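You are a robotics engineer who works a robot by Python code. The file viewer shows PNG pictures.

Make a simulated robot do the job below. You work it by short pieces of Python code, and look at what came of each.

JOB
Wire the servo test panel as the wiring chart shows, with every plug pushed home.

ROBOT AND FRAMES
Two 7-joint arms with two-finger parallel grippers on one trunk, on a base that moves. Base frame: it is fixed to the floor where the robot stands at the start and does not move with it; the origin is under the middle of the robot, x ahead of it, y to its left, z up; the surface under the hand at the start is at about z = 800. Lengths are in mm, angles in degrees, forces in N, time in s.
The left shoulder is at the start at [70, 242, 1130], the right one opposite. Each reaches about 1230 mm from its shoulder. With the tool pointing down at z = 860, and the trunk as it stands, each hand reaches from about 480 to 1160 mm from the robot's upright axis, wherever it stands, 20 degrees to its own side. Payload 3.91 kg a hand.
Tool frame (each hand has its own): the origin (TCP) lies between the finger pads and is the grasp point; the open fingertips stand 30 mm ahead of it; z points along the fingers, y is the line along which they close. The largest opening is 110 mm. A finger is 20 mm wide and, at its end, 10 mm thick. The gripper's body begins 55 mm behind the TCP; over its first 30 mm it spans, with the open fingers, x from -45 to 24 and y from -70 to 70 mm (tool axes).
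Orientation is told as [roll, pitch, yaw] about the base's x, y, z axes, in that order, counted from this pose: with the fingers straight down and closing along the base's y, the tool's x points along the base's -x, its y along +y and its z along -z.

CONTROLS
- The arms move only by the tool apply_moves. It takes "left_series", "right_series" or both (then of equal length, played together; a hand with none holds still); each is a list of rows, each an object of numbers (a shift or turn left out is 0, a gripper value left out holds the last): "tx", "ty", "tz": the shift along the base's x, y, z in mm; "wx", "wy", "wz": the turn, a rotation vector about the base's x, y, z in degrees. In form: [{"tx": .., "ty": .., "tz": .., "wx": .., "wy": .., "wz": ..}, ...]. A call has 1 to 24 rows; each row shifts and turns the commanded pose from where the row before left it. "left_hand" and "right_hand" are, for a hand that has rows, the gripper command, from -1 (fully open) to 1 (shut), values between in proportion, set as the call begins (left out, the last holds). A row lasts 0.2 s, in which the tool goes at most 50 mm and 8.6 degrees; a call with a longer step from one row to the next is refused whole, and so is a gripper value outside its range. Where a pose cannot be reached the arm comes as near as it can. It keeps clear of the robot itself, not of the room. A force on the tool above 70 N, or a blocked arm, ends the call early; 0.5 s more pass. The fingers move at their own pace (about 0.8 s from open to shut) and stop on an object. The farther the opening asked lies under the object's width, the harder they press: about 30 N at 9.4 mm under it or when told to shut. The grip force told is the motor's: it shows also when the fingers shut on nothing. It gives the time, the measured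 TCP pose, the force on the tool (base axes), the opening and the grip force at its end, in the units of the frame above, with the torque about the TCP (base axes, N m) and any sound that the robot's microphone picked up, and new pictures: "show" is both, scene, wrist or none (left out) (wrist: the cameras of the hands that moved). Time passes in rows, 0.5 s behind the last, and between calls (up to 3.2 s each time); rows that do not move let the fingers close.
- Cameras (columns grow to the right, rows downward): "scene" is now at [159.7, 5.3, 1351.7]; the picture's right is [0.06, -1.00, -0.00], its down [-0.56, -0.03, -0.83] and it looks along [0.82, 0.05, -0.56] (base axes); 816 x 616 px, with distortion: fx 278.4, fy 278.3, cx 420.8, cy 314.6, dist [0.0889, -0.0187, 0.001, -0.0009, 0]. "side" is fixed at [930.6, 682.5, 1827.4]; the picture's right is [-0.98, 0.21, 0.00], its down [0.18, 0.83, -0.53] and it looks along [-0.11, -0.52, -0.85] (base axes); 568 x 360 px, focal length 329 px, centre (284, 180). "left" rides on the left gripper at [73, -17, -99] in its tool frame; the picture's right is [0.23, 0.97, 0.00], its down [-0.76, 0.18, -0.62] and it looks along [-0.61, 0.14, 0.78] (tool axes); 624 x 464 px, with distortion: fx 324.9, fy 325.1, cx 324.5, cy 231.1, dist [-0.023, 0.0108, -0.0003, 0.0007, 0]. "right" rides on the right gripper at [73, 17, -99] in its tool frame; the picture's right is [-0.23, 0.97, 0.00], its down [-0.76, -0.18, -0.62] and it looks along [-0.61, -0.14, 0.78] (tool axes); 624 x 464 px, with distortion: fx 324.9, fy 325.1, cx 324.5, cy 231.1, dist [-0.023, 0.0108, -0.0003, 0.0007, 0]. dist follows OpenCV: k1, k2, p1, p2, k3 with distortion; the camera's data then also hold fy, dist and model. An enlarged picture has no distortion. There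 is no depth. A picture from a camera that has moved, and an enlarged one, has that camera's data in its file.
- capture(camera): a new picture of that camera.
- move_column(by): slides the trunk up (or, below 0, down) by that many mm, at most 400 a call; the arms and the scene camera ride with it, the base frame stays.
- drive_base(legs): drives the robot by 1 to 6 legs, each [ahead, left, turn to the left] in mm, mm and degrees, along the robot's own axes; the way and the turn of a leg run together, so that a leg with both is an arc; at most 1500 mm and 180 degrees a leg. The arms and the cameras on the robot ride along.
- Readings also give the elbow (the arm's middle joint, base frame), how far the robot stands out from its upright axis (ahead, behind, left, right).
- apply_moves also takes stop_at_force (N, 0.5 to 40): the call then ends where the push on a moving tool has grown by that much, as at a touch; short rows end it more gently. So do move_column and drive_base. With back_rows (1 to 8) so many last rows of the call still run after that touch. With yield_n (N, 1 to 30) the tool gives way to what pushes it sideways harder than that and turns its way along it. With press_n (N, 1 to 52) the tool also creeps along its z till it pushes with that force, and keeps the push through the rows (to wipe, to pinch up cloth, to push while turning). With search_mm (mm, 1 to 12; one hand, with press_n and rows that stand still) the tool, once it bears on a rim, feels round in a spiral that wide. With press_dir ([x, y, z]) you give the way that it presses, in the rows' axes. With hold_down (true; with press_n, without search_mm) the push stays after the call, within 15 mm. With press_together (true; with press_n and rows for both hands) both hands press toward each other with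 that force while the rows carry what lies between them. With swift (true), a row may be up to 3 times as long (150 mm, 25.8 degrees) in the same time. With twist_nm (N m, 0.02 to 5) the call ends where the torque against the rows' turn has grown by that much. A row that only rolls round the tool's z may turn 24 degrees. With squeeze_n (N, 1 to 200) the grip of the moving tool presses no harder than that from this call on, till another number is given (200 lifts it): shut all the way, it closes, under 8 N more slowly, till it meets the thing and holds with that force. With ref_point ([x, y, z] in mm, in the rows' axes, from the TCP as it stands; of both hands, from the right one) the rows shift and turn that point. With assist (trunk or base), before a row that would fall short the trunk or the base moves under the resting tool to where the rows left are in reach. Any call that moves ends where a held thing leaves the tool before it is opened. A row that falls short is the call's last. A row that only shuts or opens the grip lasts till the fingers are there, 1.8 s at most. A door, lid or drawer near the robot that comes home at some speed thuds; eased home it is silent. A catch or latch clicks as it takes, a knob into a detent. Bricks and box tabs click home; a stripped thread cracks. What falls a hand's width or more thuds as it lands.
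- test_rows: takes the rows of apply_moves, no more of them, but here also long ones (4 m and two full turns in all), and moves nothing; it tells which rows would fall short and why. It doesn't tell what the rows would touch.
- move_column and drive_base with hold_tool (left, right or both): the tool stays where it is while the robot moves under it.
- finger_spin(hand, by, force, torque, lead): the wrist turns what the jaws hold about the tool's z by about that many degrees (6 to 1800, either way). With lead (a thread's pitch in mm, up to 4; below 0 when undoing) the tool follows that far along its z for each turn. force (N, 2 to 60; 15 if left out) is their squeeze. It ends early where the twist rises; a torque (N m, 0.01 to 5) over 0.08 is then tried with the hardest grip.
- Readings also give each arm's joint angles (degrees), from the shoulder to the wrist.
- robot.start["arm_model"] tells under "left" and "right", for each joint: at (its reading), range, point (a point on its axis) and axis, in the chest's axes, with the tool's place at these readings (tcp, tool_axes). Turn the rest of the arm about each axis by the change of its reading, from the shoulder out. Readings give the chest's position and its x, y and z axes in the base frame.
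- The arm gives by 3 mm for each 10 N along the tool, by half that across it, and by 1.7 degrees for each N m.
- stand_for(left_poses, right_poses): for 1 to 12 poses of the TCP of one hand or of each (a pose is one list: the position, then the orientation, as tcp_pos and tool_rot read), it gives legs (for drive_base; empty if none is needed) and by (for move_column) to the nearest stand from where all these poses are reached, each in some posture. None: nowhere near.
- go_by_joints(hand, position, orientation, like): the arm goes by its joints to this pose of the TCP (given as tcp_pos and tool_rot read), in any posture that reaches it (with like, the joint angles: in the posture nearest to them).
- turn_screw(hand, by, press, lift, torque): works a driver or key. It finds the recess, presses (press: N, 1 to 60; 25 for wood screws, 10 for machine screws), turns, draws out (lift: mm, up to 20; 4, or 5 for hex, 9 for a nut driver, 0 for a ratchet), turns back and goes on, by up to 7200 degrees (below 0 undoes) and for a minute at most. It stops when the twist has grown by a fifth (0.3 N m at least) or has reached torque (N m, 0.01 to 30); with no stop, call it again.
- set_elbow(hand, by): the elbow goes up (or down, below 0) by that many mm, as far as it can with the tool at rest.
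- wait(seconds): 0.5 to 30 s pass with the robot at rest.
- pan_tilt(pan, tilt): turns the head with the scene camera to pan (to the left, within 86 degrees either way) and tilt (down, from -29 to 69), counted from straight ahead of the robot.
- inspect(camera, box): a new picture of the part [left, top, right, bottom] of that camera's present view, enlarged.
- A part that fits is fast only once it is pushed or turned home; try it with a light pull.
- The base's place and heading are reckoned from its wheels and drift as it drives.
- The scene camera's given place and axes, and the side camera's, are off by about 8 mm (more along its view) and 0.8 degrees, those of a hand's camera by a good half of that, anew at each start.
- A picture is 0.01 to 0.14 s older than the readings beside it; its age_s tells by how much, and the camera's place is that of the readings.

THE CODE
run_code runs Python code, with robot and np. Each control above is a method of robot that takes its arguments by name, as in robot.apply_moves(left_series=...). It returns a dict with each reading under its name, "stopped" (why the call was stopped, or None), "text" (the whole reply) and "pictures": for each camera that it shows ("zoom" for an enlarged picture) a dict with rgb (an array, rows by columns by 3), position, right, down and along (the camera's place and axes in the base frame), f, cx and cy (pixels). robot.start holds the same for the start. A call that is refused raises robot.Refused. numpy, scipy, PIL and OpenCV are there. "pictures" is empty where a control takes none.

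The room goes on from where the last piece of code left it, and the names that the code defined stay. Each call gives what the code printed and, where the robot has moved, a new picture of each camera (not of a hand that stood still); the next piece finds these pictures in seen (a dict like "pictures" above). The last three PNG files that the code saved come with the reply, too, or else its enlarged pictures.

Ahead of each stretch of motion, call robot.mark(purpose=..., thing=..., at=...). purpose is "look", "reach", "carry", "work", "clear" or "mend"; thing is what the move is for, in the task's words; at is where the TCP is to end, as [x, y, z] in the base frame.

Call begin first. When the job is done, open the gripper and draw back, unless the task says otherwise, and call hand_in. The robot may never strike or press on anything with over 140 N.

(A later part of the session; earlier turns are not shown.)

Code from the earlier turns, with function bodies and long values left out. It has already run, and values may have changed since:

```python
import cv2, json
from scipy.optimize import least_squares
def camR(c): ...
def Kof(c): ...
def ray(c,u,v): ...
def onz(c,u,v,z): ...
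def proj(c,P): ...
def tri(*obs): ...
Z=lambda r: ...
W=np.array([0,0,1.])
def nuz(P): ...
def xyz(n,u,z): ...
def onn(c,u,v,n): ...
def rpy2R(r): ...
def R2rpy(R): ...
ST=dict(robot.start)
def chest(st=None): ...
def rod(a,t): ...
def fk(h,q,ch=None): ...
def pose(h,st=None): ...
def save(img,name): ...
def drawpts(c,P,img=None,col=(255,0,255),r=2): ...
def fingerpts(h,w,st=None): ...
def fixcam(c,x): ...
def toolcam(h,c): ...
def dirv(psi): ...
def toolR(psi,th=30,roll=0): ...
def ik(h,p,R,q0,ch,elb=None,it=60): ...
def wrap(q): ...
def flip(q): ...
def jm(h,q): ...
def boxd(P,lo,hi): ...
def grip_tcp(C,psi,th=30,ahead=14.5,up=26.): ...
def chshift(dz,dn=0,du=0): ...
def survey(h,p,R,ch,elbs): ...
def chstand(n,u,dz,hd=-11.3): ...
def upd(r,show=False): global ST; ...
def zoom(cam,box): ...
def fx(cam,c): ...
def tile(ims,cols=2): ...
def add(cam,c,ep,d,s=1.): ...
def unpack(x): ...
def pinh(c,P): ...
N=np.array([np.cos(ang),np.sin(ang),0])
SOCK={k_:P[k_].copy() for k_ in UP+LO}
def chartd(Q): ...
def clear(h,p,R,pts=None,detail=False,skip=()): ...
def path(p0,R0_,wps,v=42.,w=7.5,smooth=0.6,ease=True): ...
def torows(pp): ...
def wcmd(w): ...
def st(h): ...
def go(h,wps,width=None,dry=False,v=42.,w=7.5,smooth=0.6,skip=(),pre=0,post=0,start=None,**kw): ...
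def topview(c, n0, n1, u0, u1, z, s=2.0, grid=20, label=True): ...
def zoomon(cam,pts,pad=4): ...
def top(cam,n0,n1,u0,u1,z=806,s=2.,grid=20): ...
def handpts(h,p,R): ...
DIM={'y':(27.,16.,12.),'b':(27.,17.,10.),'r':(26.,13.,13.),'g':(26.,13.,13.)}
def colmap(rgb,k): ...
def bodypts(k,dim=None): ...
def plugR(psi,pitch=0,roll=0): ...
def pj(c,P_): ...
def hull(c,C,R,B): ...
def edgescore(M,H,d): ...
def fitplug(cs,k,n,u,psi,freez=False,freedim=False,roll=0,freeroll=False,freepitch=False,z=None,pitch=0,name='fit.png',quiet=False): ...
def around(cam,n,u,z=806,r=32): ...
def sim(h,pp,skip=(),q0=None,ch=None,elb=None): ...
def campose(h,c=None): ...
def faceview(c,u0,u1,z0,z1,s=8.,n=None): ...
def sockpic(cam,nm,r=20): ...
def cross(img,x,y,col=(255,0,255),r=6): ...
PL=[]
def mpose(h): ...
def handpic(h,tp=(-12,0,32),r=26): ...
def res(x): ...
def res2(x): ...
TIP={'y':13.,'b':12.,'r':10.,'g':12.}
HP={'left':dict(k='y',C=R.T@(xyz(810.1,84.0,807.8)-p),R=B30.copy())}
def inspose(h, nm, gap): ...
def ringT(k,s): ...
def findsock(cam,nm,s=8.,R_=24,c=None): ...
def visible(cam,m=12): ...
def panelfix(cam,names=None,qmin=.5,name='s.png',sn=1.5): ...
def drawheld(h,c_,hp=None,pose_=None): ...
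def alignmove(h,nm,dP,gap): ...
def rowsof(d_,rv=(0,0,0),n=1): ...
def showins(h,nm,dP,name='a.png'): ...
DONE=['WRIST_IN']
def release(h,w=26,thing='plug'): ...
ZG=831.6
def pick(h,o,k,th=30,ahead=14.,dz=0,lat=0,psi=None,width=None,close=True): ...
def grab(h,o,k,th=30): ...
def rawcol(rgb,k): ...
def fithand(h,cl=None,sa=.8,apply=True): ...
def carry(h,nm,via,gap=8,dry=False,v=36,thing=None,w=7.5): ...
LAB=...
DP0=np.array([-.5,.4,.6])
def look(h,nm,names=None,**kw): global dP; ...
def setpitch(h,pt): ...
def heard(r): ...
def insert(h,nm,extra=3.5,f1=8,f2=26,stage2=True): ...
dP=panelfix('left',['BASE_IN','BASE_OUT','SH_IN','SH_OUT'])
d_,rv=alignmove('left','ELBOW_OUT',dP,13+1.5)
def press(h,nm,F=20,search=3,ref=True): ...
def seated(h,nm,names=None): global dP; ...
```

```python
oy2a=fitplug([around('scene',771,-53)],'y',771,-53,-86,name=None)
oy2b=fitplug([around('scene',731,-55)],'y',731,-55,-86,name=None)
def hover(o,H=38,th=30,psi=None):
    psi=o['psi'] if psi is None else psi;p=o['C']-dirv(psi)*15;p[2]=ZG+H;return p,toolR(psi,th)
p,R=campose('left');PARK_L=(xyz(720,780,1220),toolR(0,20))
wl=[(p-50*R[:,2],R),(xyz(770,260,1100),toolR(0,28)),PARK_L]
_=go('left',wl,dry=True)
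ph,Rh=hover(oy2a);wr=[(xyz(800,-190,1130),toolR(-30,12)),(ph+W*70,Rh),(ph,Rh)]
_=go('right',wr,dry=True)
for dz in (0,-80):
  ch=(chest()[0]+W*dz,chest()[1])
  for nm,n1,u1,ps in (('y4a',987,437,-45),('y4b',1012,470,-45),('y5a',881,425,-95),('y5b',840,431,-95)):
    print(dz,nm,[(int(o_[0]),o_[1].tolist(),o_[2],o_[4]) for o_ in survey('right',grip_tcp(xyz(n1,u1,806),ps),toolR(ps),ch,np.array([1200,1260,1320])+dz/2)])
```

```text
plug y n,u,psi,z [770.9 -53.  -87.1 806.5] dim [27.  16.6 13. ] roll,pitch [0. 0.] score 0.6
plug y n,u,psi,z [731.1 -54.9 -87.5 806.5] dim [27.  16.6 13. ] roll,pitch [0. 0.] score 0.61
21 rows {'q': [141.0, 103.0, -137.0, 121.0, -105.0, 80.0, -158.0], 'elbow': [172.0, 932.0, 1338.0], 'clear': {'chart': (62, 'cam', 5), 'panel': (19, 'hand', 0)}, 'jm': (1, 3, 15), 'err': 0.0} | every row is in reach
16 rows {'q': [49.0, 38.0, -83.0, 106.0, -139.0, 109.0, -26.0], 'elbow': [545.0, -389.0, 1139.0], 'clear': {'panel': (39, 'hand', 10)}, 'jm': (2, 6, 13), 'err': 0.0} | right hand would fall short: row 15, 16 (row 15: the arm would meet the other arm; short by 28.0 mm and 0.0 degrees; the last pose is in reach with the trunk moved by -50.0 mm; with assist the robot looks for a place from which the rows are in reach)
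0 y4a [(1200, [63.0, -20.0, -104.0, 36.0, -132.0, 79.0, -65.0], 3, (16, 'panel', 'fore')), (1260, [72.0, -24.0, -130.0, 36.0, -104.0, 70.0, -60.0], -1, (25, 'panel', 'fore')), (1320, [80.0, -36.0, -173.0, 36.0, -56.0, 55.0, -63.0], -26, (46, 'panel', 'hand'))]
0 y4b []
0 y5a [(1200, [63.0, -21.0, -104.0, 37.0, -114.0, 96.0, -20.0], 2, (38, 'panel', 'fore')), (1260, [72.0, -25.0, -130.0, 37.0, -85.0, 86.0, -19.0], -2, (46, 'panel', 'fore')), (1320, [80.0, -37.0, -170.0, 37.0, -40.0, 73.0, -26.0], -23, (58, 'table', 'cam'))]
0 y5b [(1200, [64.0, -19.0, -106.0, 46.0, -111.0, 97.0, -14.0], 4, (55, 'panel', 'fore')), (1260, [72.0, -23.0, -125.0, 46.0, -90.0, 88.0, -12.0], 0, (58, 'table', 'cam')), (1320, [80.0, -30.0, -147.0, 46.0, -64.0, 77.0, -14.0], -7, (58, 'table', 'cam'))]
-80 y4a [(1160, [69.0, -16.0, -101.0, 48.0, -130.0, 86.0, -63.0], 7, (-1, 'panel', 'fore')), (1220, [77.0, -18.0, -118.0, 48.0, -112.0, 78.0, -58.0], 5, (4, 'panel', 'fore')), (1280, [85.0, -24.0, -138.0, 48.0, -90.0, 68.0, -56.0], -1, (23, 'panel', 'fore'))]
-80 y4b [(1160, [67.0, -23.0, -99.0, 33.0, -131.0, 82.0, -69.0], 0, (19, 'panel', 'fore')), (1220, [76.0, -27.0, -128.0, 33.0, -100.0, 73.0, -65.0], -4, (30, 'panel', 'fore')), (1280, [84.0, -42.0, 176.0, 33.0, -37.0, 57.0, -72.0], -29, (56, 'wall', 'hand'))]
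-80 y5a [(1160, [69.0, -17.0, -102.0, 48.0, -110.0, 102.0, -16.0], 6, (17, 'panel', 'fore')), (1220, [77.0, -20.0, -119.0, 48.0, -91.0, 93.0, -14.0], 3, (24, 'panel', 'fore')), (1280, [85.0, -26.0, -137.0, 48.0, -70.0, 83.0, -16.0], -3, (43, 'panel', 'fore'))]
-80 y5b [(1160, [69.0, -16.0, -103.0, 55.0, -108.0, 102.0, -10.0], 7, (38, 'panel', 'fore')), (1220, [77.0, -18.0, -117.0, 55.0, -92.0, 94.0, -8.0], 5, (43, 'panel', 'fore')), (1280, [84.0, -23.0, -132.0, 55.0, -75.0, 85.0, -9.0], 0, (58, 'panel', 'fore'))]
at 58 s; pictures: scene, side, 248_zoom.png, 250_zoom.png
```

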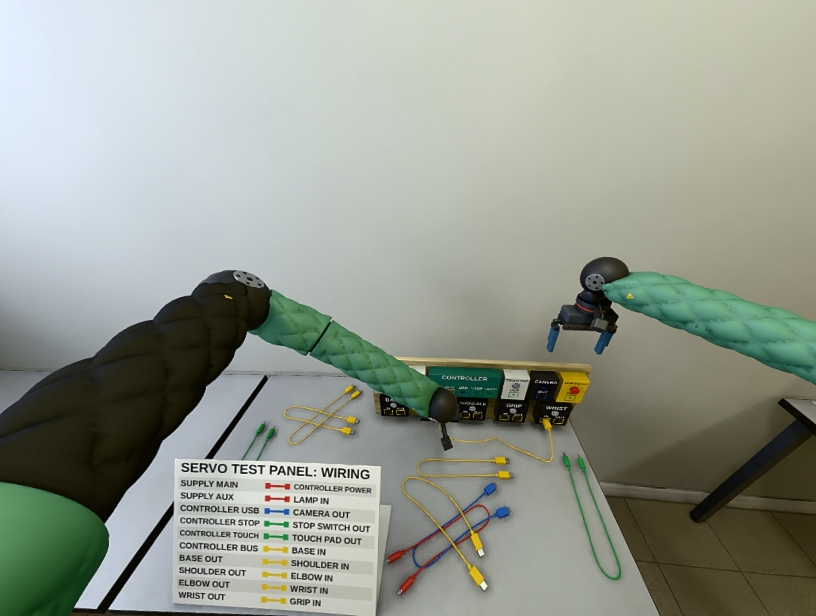

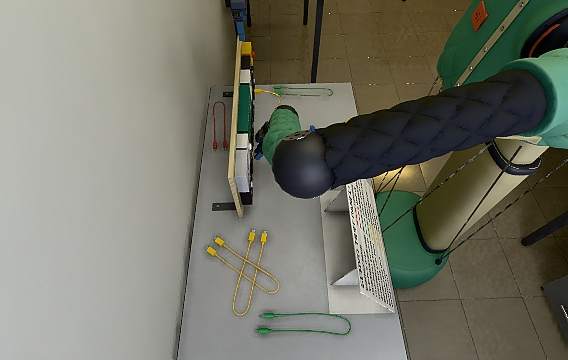

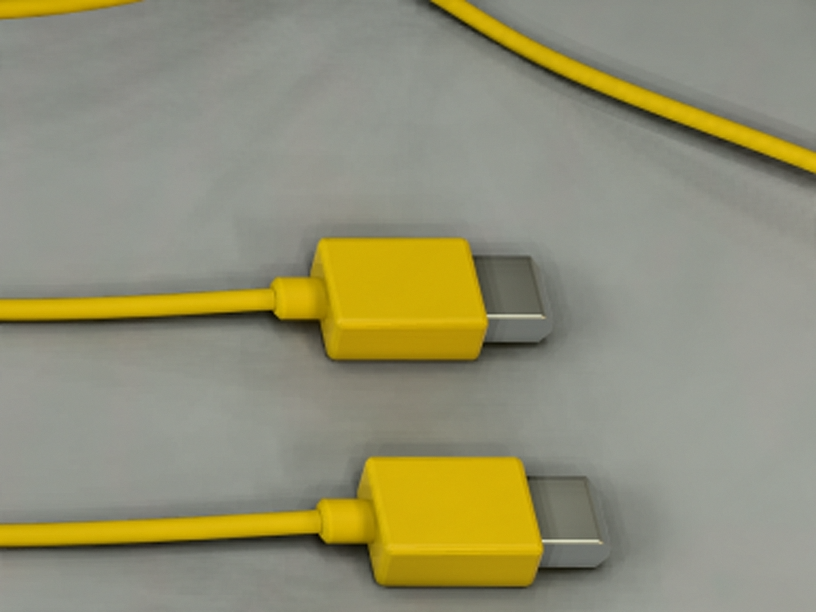

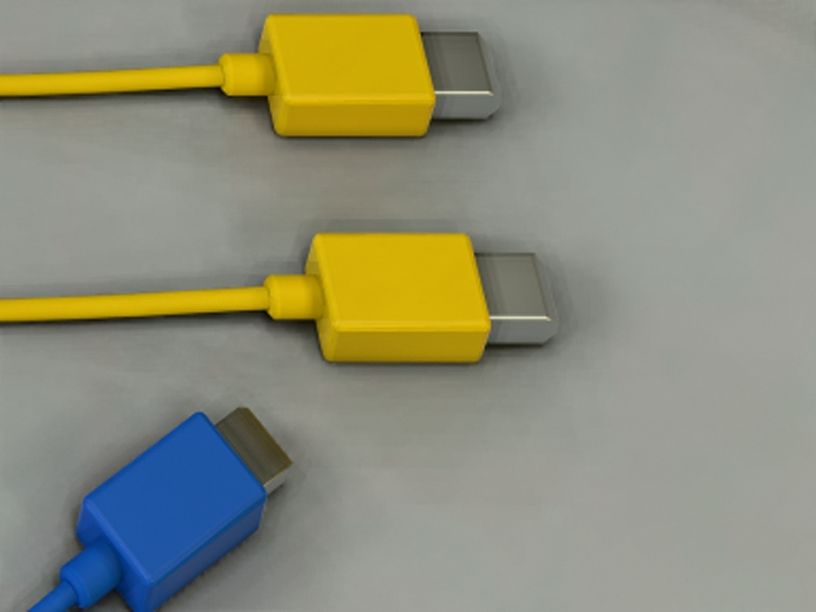

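```python
def go2(wl,wr,dl=0,dr=0,widthl=None,widthr=None,dry=False,v=42,w=7.5,skip=()):
    pl=path(*campose('left'),wl,v,w);pr=path(*campose('right'),wr,v,w)
    a_=[{}]*dl+torows(pl);b_=[{}]*dr+torows(pr);n=max(len(a_),len(b_));a_+=[{}]*(n-len(a_));b_+=[{}]*(n-len(b_))
    if dry: print(n,'rows\n L',sim('left',pl,skip),'\n R',sim('right',pr,skip),'\n',robot.test_rows(left_series=a_[:24],right_series=b_[:24])['text']);return
    nc=-(-n//24);sz=-(-n//nc)
    for i_ in range(0,n,sz):
        kw={}
        if i_==0 and widthl is not None: kw['left_hand']=wcmd(widthl)
        if i_==0 and widthr is not None: kw['right_hand']=wcmd(widthr)
        r=upd(robot.apply_moves(left_series=a_[i_:i_+sz],right_series=b_[i_:i_+sz],**kw))
        if r['stopped']: print(r['text']);break
    st('left');st('right');return r
release('left',thing='yellow lead plug in ELBOW OUT')
p,R=campose('left');PARK_L=(xyz(800,660,1190),toolR(10,20))
wl=[(p-50*R[:,2],R),(xyz(780,260,1100),toolR(0,28)),PARK_L]
go2(wl,wr,dr=3,dry=True)
robot.mark(purpose='reach',thing='second yellow lead plug',at=(ph-W*38).tolist())
r=go2(wl,wr,dr=3,widthr=34)
o=fitplug([around('right',771,-53,r=26)],'y',771,-53,-87,name='a.png')
```

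```text
19 rows
 L {'q': [132.0, 79.0, -143.0, 121.0, -106.0, 64.0, -125.0], 'elbow': [324.0, 924.0, 1493.0], 'clear': {'chart': (67, 'cam', 5), 'panel': (21, 'hand', 0)}, 'jm': (4, 3, 16), 'err': 0.0} 
 R {'q': [49.0, 37.0, -83.0, 105.0, -139.0, 109.0, -26.0], 'elbow': [544.0, -389.0, 1138.0], 'clear': {'panel': (39, 'hand', 10)}, 'jm': (2, 6, 12), 'err': 0.0} 
 every row is in reach
left t 64.2 tcp nuz [ 803.82  659.31 1187.1 ] rpy [-0.4, -20.5, -0.4] w 25.7 gf 0.0 F nuz [-0.51  0.01 -0.1 ] T [0.01, 0.01, -0.02] q [ 113.   81. -122.  121. -109.   67. -125.] elb [ 327.  933. 1459.]
right t 64.2 tcp nuz [769.9  -36.88 872.1 ] rpy [0.0, -30.2, -97.7] w 34.1 gf 0.1 F nuz [ 0.71  0.03 -0.1 ] T [0.01, 0.0, 0.0] q [  63.   37. -100.  105. -129.  100.  -18.] elb [ 597. -382. 1219.]
plug y n,u,psi,z [772.5 -53.1 -87.1 806.5] dim [27.  16.6 13. ] roll,pitch [0. 0.] score 0.43
at 64 s; pictures: scene, right, left, side, a.png
```

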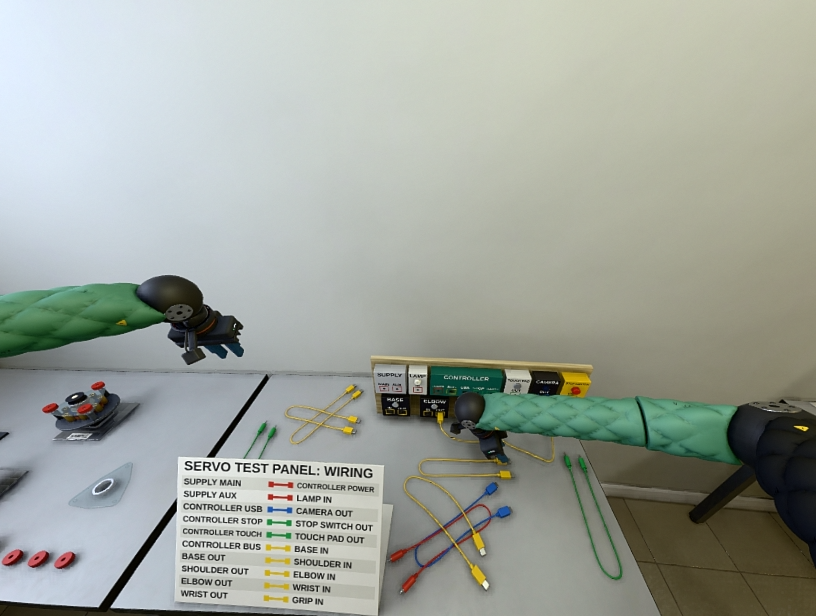

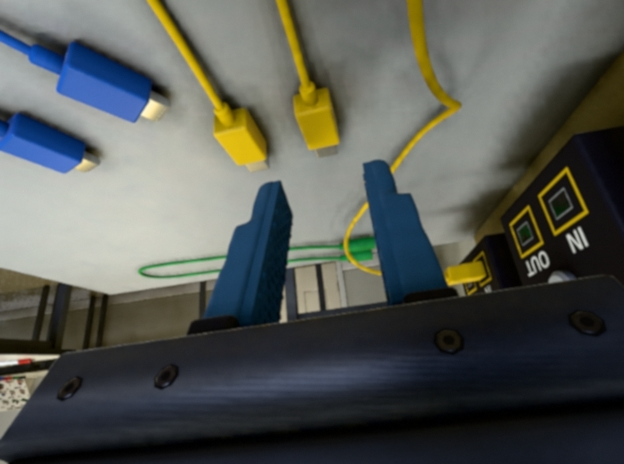

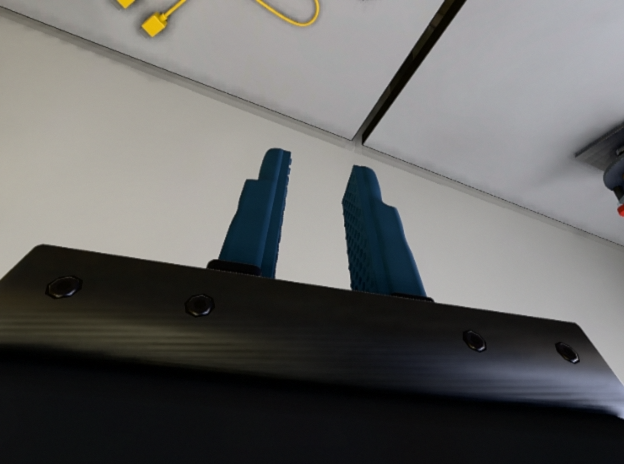

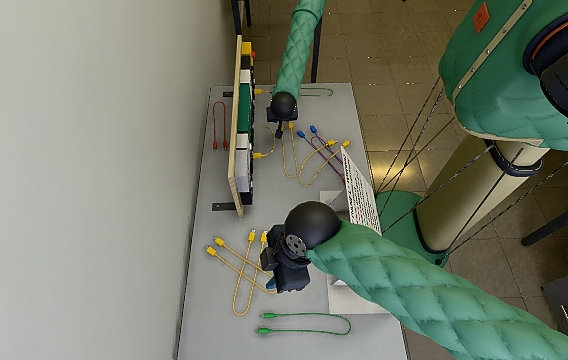

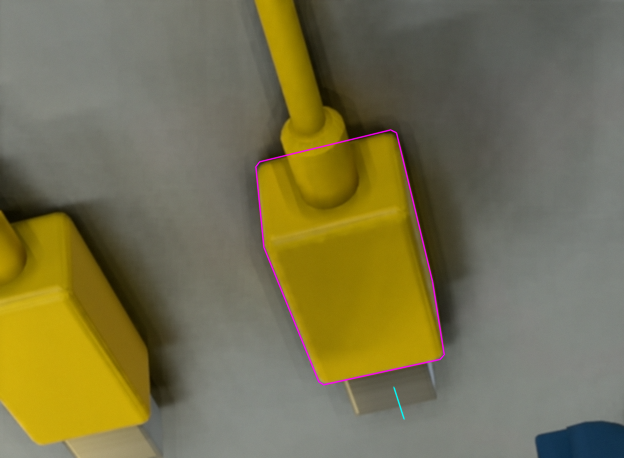

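```python
pick('right',o,'y',ahead=15.5)
p,R=campose('right')
via=[(p+xyz(0,-10,60),toolR(-82)),(xyz(785,-225,925),toolR(-15))]
_=carry('right','WRIST_OUT',via,dry=True)
if 14<ST['right_width']<18:
    r=carry('right','WRIST_OUT',via)
    d_,rv=look('right','WRIST_OUT',names=['GRIP_IN','GRIP_OUT','WRIST_OUT'])
```

```text
right t 65.2 tcp nuz [770.58 -37.26 831.5 ] rpy [-0.2, -30.3, -97.8] w 34.1 gf 0.1 F nuz [-0.22  0.06  0.  ] T [0.01, -0.02, -0.02] q [  61.   36. -102.  101. -131.   97.  -18.] elb [ 598. -372. 1202.]
right t 66.0 tcp nuz [770.4 -37.4 831.4] rpy [-0.3, -30.3, -97.8] w 15.8 gf 30.2 F nuz [0.48 0.7  0.5 ] T [0.02, -0.03, -0.02] q [  61.   36. -102.  101. -131.   97.  -18.] elb [ 598. -372. 1202.]
in hand (ahead, side, up) [ 15.86   0.   -24.95]
15 rows {'q': [78.0, 63.0, -120.0, 109.0, -149.0, 42.0, -100.0], 'elbow': [463.0, -546.0, 1359.0], 'clear': {'panel': (37, 'hand', 14)}, 'jm': (13, 5, 11), 'err': 0.0} | every row is in reach
right t 70.1 tcp nuz [ 829.88 -243.26  882.7 ] rpy [0.2, -29.8, -11.0] w 15.8 gf 30.4 F nuz [-0.07  0.39  0.  ] T [-0.02, -0.01, -0.02] q [  78.   62. -120.  108. -149.   42. -100.] elb [ 471. -544. 1355.]
held fit ahead,side,up,pitch [ 15.86   0.02 -25.78  -0.46] score 0.33 (at grip [ 15.86   0.   -24.95] )
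   GRIP_IN q 0.29 [-0.54  1.06]
   GRIP_OUT q 0.81 [-0.41  1.12]
   WRIST_OUT q 0.26 [0.22 1.24]
panel shift nuz [ 0.07 -0.37  1.09] res 0.0017380227222503208
align by [ 5.4  -2.29  1.48] [-0.09 -1.    0.06]
at 70 s; pictures: scene, right, side, s.png, a.png
```

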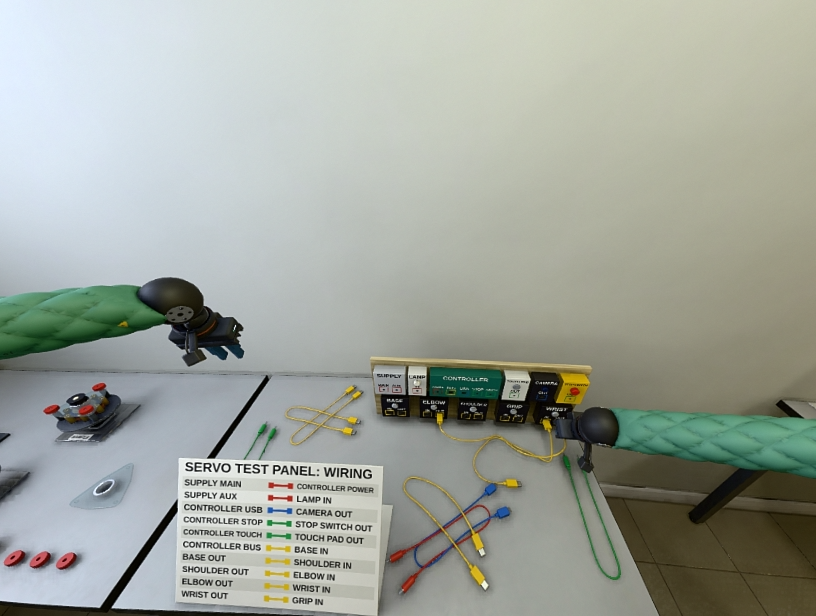

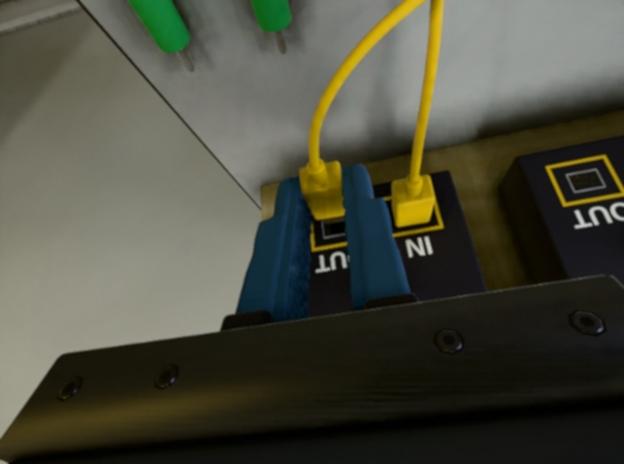

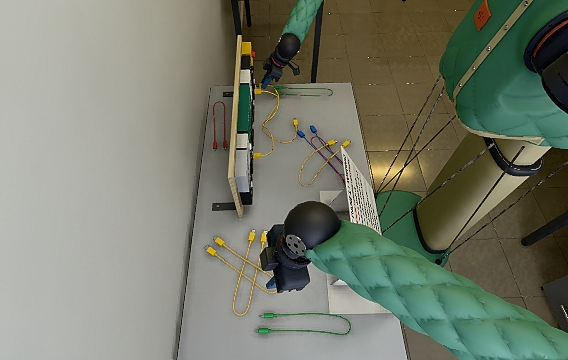

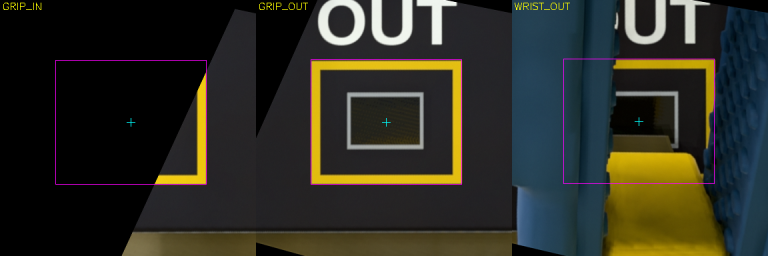

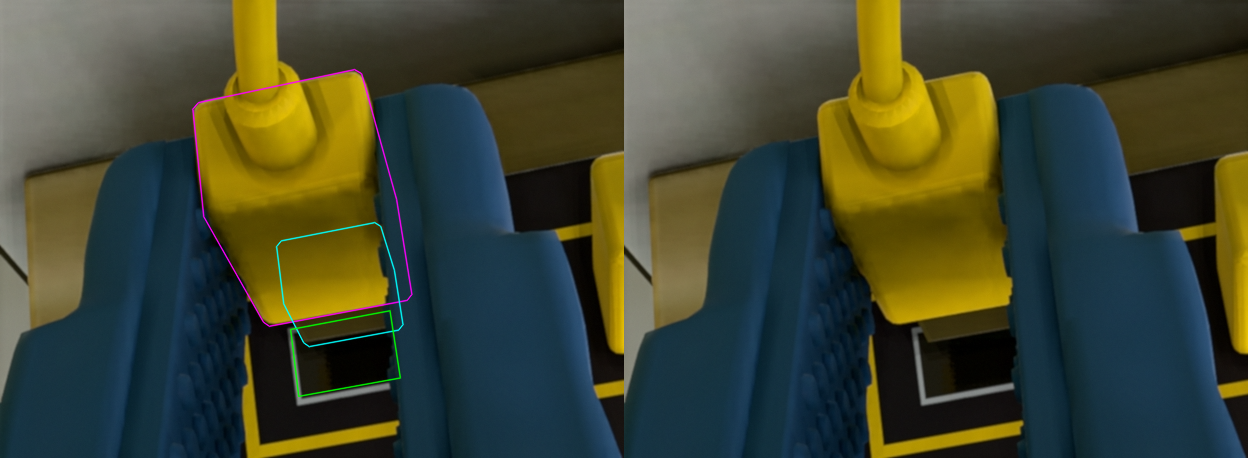

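```python
def plugin(h,nm,F=20,search=3,gap=2.0,bias=(0,0,0)):
    k=HP[h]['k'];robot.mark(purpose='work',thing={'y':'yellow','r':'red','g':'green','b':'blue'}[k]+' lead plug into '+LAB[nm],at=inspose(h,nm,0)[0].tolist())
    d_,rv=alignmove(h,nm,dP+np.array(bias),TIP[k]+gap)
    n_=max(2,int(np.ceil(np.abs(rv).max()/5)),int(np.ceil(np.linalg.norm(d_)/6)))
    r=upd(robot.apply_moves(**{h+'_series':rowsof(d_,rv,n_)}))
    if r['stopped']: print(r['text']);return r
    return press(h,nm,F,search)
dP=np.array([0,.2,1.2])
r=plugin('right','WRIST_OUT')
seated('right','WRIST_OUT',['GRIP_OUT']);cl=showins('right','WRIST_OUT',dP)
save(top('scene',620,880,-300,100,806,3),'b.png')
```

```text
align by [ 5.33 -1.72  1.59] [-0.09 -1.    0.06]
STOPPED stopped in row 3 (right hand): it sank and bears again, or is held from two sides; the commanded pose is now the measured one
right t 75.9 tcp nuz [ 850.33 -243.29  885.9 ] rpy [0.1, -29.6, -10.9] w 15.8 gf 30.7 F nuz [-6.79 -3.41  2.6 ] T [-0.02, 0.05, -0.09] q [  78.   60. -119.  106. -146.   41. -102.] elb [ 479. -540. 1356.]
heard snap went [6.55 0.31 0.7 ] dt 4.8
body front rel. socket [-0.7   0.37  0.61]
   GRIP_OUT q 0.75 [0.42 1.31]
panel shift nuz [0.03 0.44 1.29] res 0.0020700157910766848
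held fit ahead,side,up,pitch [ 15.86   0.02 -25.71  -0.09] score 0.32 (at grip [ 15.86   0.   -24.95] )
seated: body front rel. socket [-0.73  0.13  0.68] axis [ 1.   -0.   -0.01]
at 76 s; pictures: scene, right, side, a.png, b.png
```

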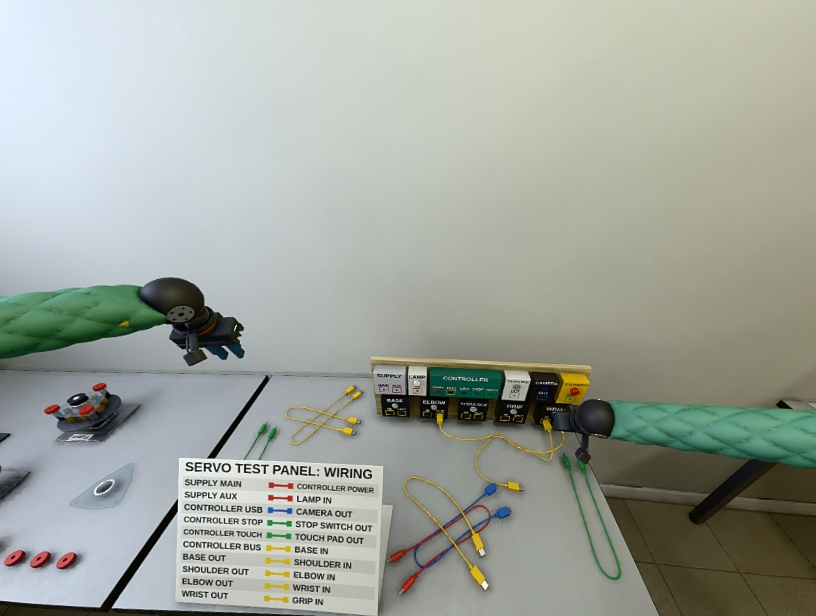

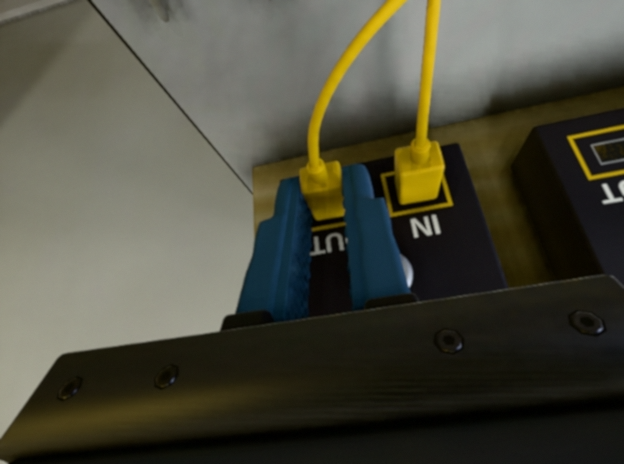

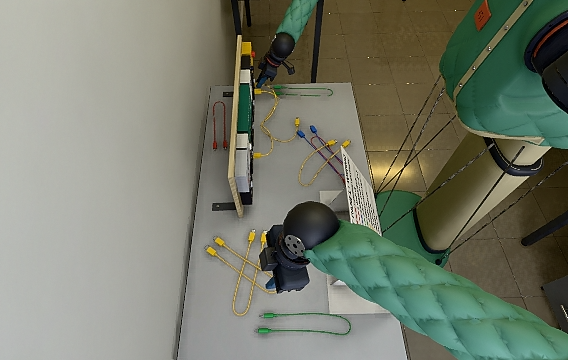

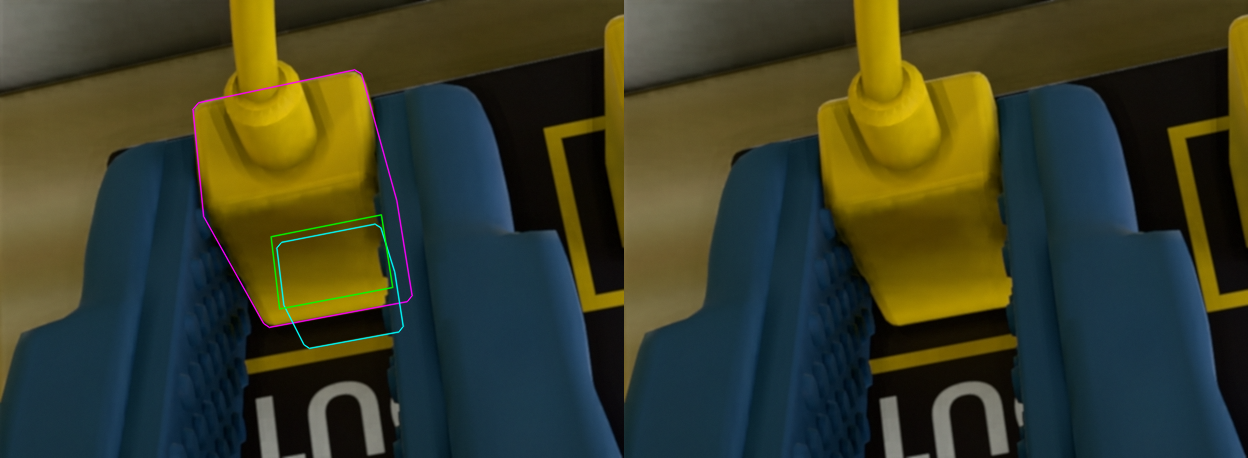

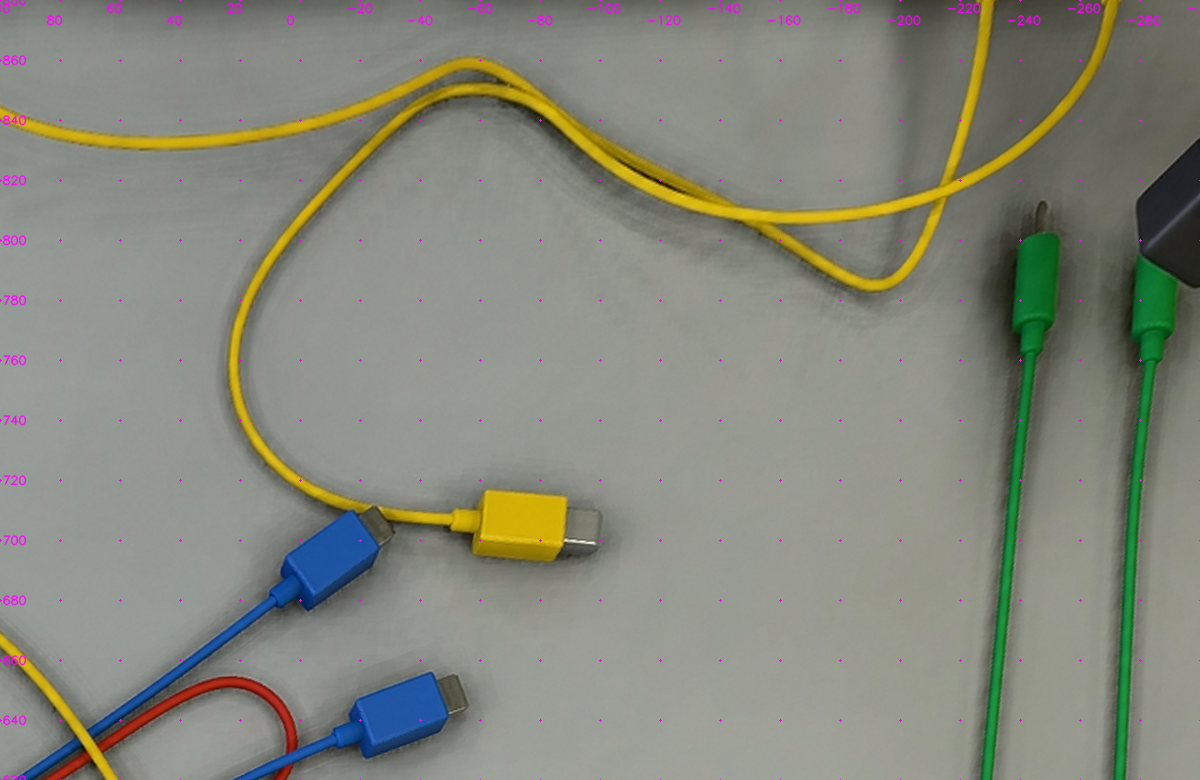

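```python
def leave_to(h,via,o,k,H=38,width=None,th=30,psi=None,thing=None,dry=False,back=48,v=42):
    p,R=campose(h);ph,Rh=hover(o,H,th,psi);wp=[(p-back*R[:,2],R)]+via+[(ph+W*25,Rh),(ph,Rh)]
    if dry: return go(h,wp,dry=True,v=v)
    robot.mark(purpose='reach',thing=thing or {'y':'yellow','r':'red','g':'green','b':'blue'}[k]+' lead plug',at=(ph-W*H).tolist())
    return go(h,wp,start=(p,R),v=v,width=width)
o=fitplug([around('scene',705,-73)],'y',705,-73,-95,name=None)
release('right',w=28,thing='yellow lead plug in WRIST OUT')
r=leave_to('right',[(xyz(770,-170,960),toolR(-35))],o,'y')
o=fitplug([around('right',o['n'],o['u'],r=26)],'y',o['n'],o['u'],o['psi'],name='a.png')
```

```text
plug y n,u,psi,z [704.3 -73.3 -95.4 806.5] dim [27.  16.6 13. ] roll,pitch [0. 0.] score 0.61
right t 80.7 tcp nuz [705.76 -58.89 867.2 ] rpy [-0.2, -30.2, -106.3] w 28.0 gf 0.1 F nuz [-0.41  0.02 -0.4 ] T [-0.03, -0.02, -0.01] q [  61.   41. -100.  111. -127.  102.   -8.] elb [ 570. -413. 1210.]
plug y n,u,psi,z [705.4 -72.5 -95.1 806.5] dim [27.  16.6 13. ] roll,pitch [0. 0.] score 0.46
at 81 s; pictures: scene, right, side, a.png
```

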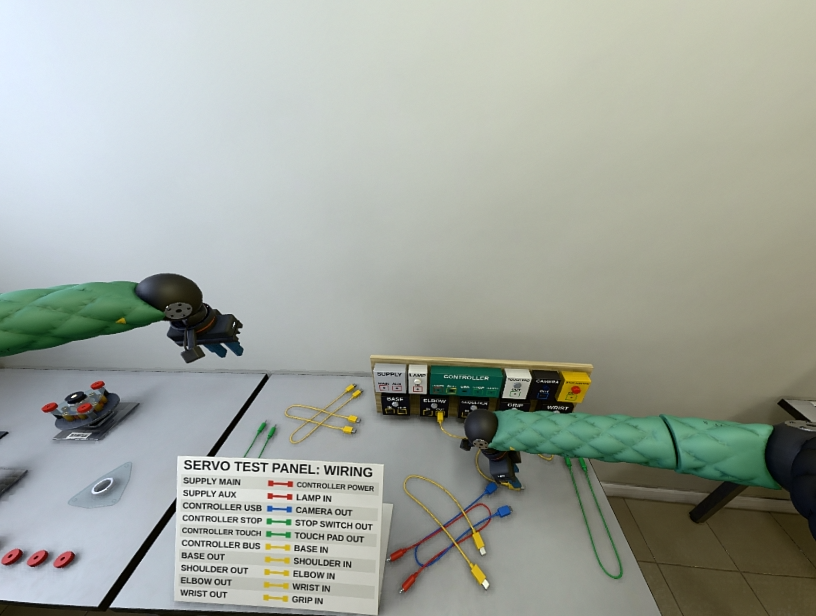

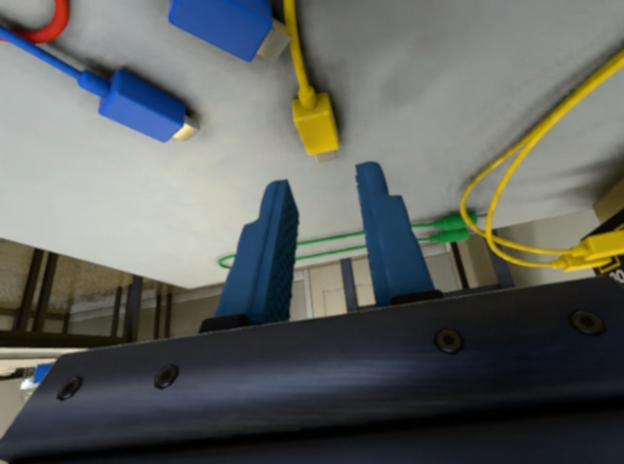

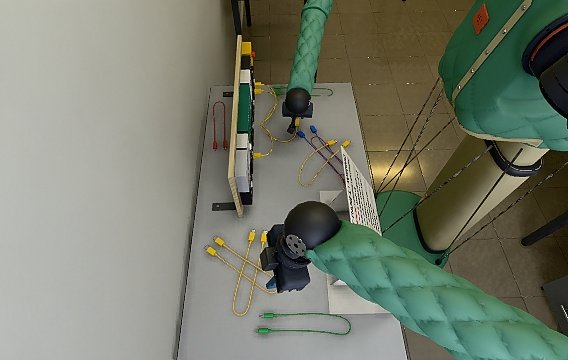

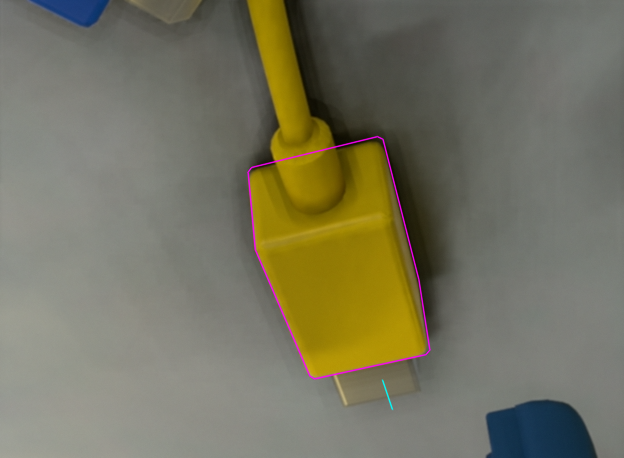

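```python
def look(h,nm,names=None,qmin=.2,**kw):
    global dP
    fithand(h,**kw);names=names or [k_ for k_ in visible(h) if k_ not in DONE]
    fs=[f_ for f_ in (findsock(h,k_) for k_ in names) if f_]
    for f_ in fs: print('  ',f_['nm'],'q %.2f'%f_['q'],f_['d'][1:])
    if fs: save(np.hstack([cv2.resize(f_['im'],(256,256),interpolation=cv2.INTER_AREA) for f_ in fs]),'s.png')
    fs=[f_ for f_ in fs if f_['q']>(qmin if f_['nm']==nm else .45) and np.abs(f_['d']).max()<5.5]
    def res(x):
        r=[]
        for f_ in fs:
            o_=f_['c']['position'];d_=f_['X']-o_;d_/=np.linalg.norm(d_);e=SOCK[f_['nm']]+xyz(*x)-o_
            r+=list((e-d_*(e@d_))/(.15+.002*np.linalg.norm(SOCK[f_['nm']]-SOCK[nm])))
        return np.r_[r,(x[0]-DP0[0])/.7,(x[1:]-DP0[1:])/3]
    dP=least_squares(res,DP0).x;print('panel shift',dP)
    k=HP[h]['k'];out=alignmove(h,nm,dP,TIP[k]+2);showins(h,nm,dP);return out
DP0=np.array([-.3,.2,1.])
pick('right',o,'y',ahead=15.5)
p,R=campose('right')
via=[(p+xyz(18,-4,12),R),(p+xyz(45,-10,55),toolR(-65)),(xyz(790,-82,890),toolR(-8))]
if 14<ST['right_width']<18:
    r=carry('right','GRIP_IN',via)
    d_,rv=look('right','GRIP_IN')
```

```text
right t 81.6 tcp nuz [708.09 -55.6  831.3 ] rpy [0.1, -30.5, -105.8] w 28.0 gf 0.1 F nuz [-0.27  0.36  0.1 ] T [0.0, 0.02, -0.01] q [  59.   40. -101.  107. -129.   99.   -8.] elb [ 569. -401. 1194.]
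right t 82.2 tcp nuz [708.03 -55.81 831.4 ] rpy [0.1, -30.6, -105.9] w 16.2 gf 29.8 F nuz [-0.14  0.18  0.3 ] T [-0.01, 0.02, 0.0] q [  59.   40. -101.  107. -129.   99.   -8.] elb [ 569. -401. 1194.]
in hand (ahead, side, up) [ 16.04   0.   -24.75]
right t 85.9 tcp nuz [828.59 -78.58 884.9 ] rpy [0.6, -29.8, -11.1] w 16.2 gf 30.1 F nuz [-0.31  0.55  0.4 ] T [-0.01, 0.03, 0.02] q [  78.   48. -120.  112. -151.   54.  -86.] elb [ 568. -467. 1331.]
held fit ahead,side,up,pitch [ 16.18   0.08 -25.61  -0.34] score 0.32 (at grip [ 16.04   0.   -24.75] )
   SH_IN q 0.83 [1.21 0.02]
   SH_OUT q 0.83 [0.87 0.09]
   GRIP_IN q 0.27 [0.51 0.29]
   GRIP_OUT q 0.36 [0.18 0.25]
panel shift [-0.61  0.59  0.51]
align by [ 6.99 -1.39 -0.49] [-0.47 -0.64 -0.01]
at 86 s; pictures: scene, right, side, s.png, a.png
```

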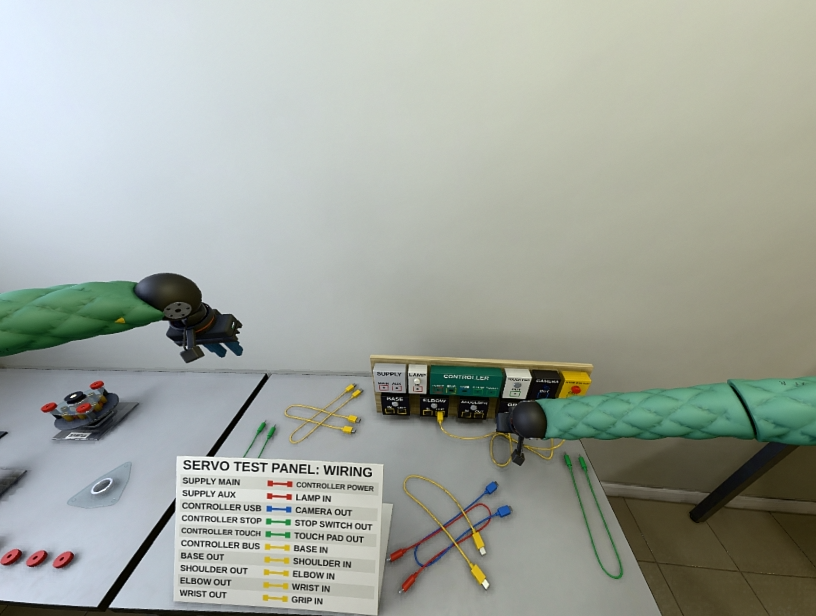

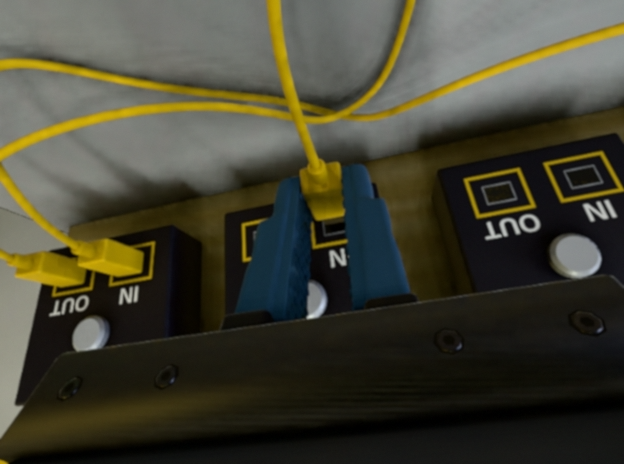

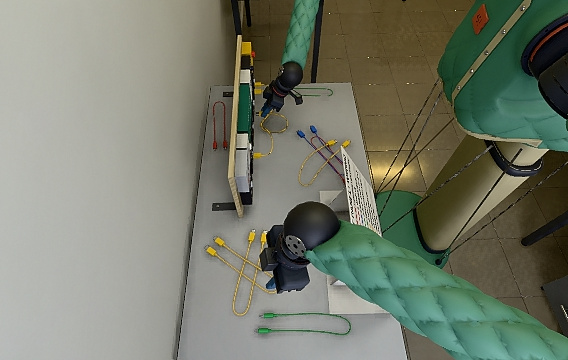

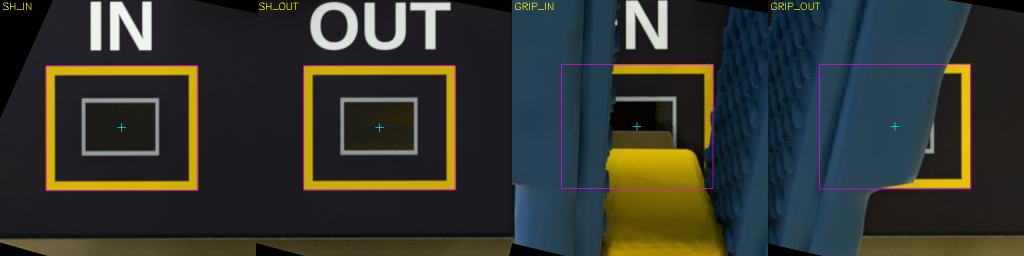

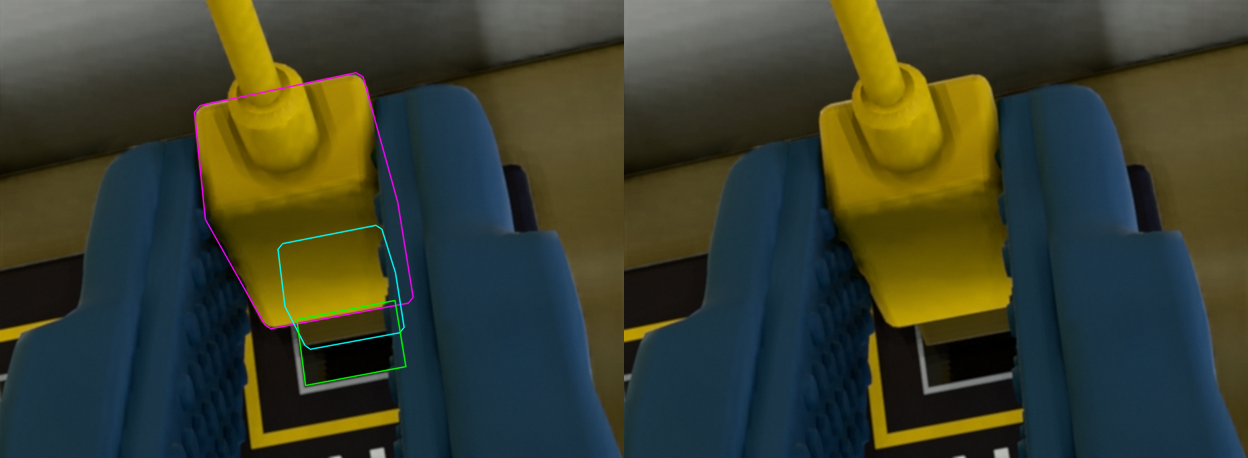

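```python
r=plugin('right','GRIP_IN')
seated('right','GRIP_IN',['SH_IN','SH_OUT'])
o3b=fitplug([around('scene',520,48)],'y',520,48,-137,name=None)
o3a=fitplug([around('scene',579,43),around('side',579,43)],'y',579,43,-160,freepitch=True,name='a.png')
via3=[(xyz(720,-70,980),toolR(-50)),(xyz(570,30,960),toolR(-120))]
_=leave_to('right',via3,o3b,'y',dry=True)
```

```text
align by [ 6.99 -1.39 -0.49] [-0.47 -0.64 -0.01]
STOPPED stopped in row 3 (right hand): it sank and bears again, or is held from two sides; the commanded pose is now the measured one
right t 90.9 tcp nuz [850.99 -78.65 884.8 ] rpy [-0.7, -28.8, -10.3] w 16.2 gf 30.4 F nuz [-6.92  0.02  0.9 ] T [0.0, 0.14, 0.01] q [  79.   46. -121.  109. -148.   53.  -89.] elb [ 579. -455. 1340.]
heard snap went [9.3  0.32 1.  ] dt 4.0
body front rel. socket [-0.2  -0.81  2.22]
   SH_IN q 0.75 [-1.29  2.47]
   SH_OUT q 0.81 [-1.05  2.51]
panel shift nuz [ 0.6  -0.78  2.17] res 0.030578662519303634
held fit ahead,side,up,pitch [ 16.21   0.08 -25.5    0.89] score 0.32 (at grip [ 16.04   0.   -24.75] )
seated: body front rel. socket [-1.37  0.56  0.96] axis [ 1.  0. -0.]
plug y n,u,psi,z [ 520.1   47.9 -135.9  806.5] dim [27.  16.6 13. ] roll,pitch [0. 0.] score 0.64
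plug y n,u,psi,z [ 577.6   40.8 -153.4  806.5] dim [27.  16.6 13. ] roll,pitch [  0.  -11.8] score 0.33
22 rows {'q': [48.0, 36.0, -94.0, 120.0, -113.0, 106.0, 45.0], 'elbow': [537.0, -368.0, 1122.0], 'clear': {'chart': (68, 'fore', 20), 'panel': (22, 'hand', 0)}, 'jm': (2, 6, 16), 'err': 0.0} | every row is in reach
at 91 s; pictures: scene, right, side, a.png
```

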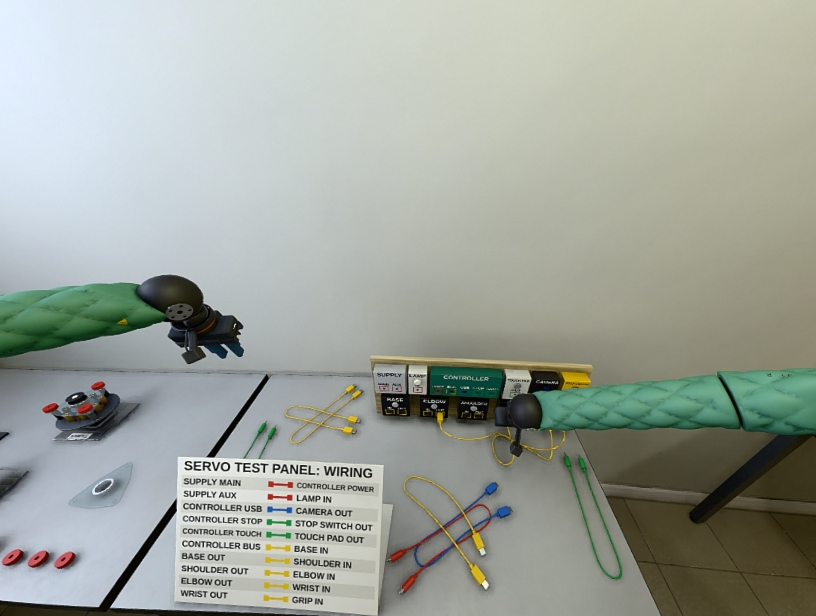

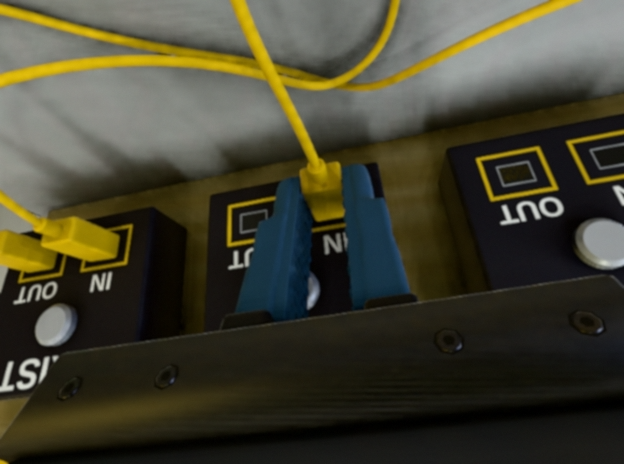

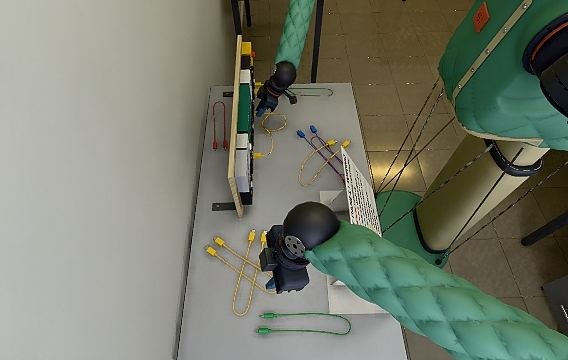

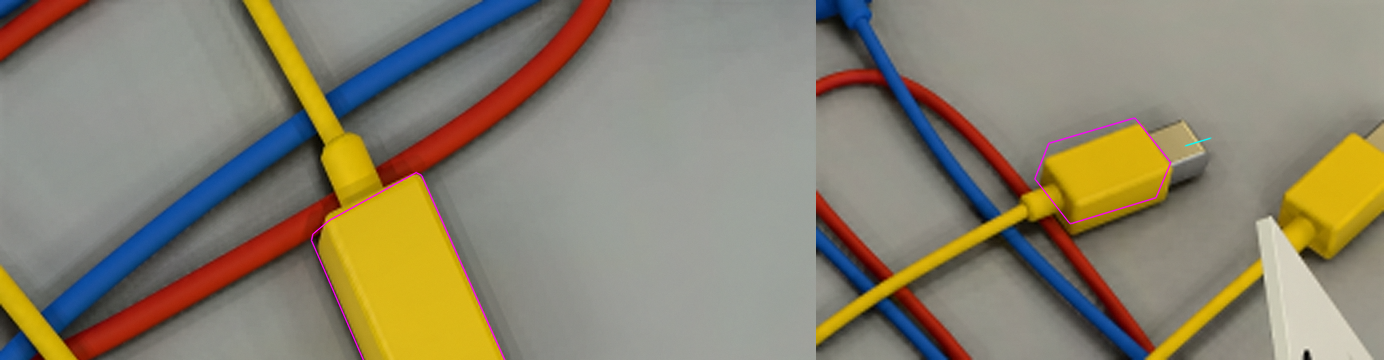

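```python
release('right',w=29,thing='yellow lead plug in GRIP IN')
r=leave_to('right',via3,o3b,'y',thing='third yellow lead plug')
o=fitplug([around('right',o3b['n'],o3b['u'],r=26)],'y',o3b['n'],o3b['u'],o3b['psi'],name='a.png')
```

```text
right t 97.2 tcp nuz [531.89  59.28 867.8 ] rpy [0.5, -30.6, -147.0] w 29.1 gf 0.0 F nuz [-0.85 -0.36 -0.1 ] T [0.05, -0.01, -0.04] q [  64.   32. -112.  119. -105.   92.   50.] elb [ 619. -343. 1210.]
plug y n,u,psi,z [ 522.3   49.3 -136.5  806.5] dim [27.  16.6 13. ] roll,pitch [0. 0.] score 0.51
at 97 s; pictures: scene, right, side, a.png
```

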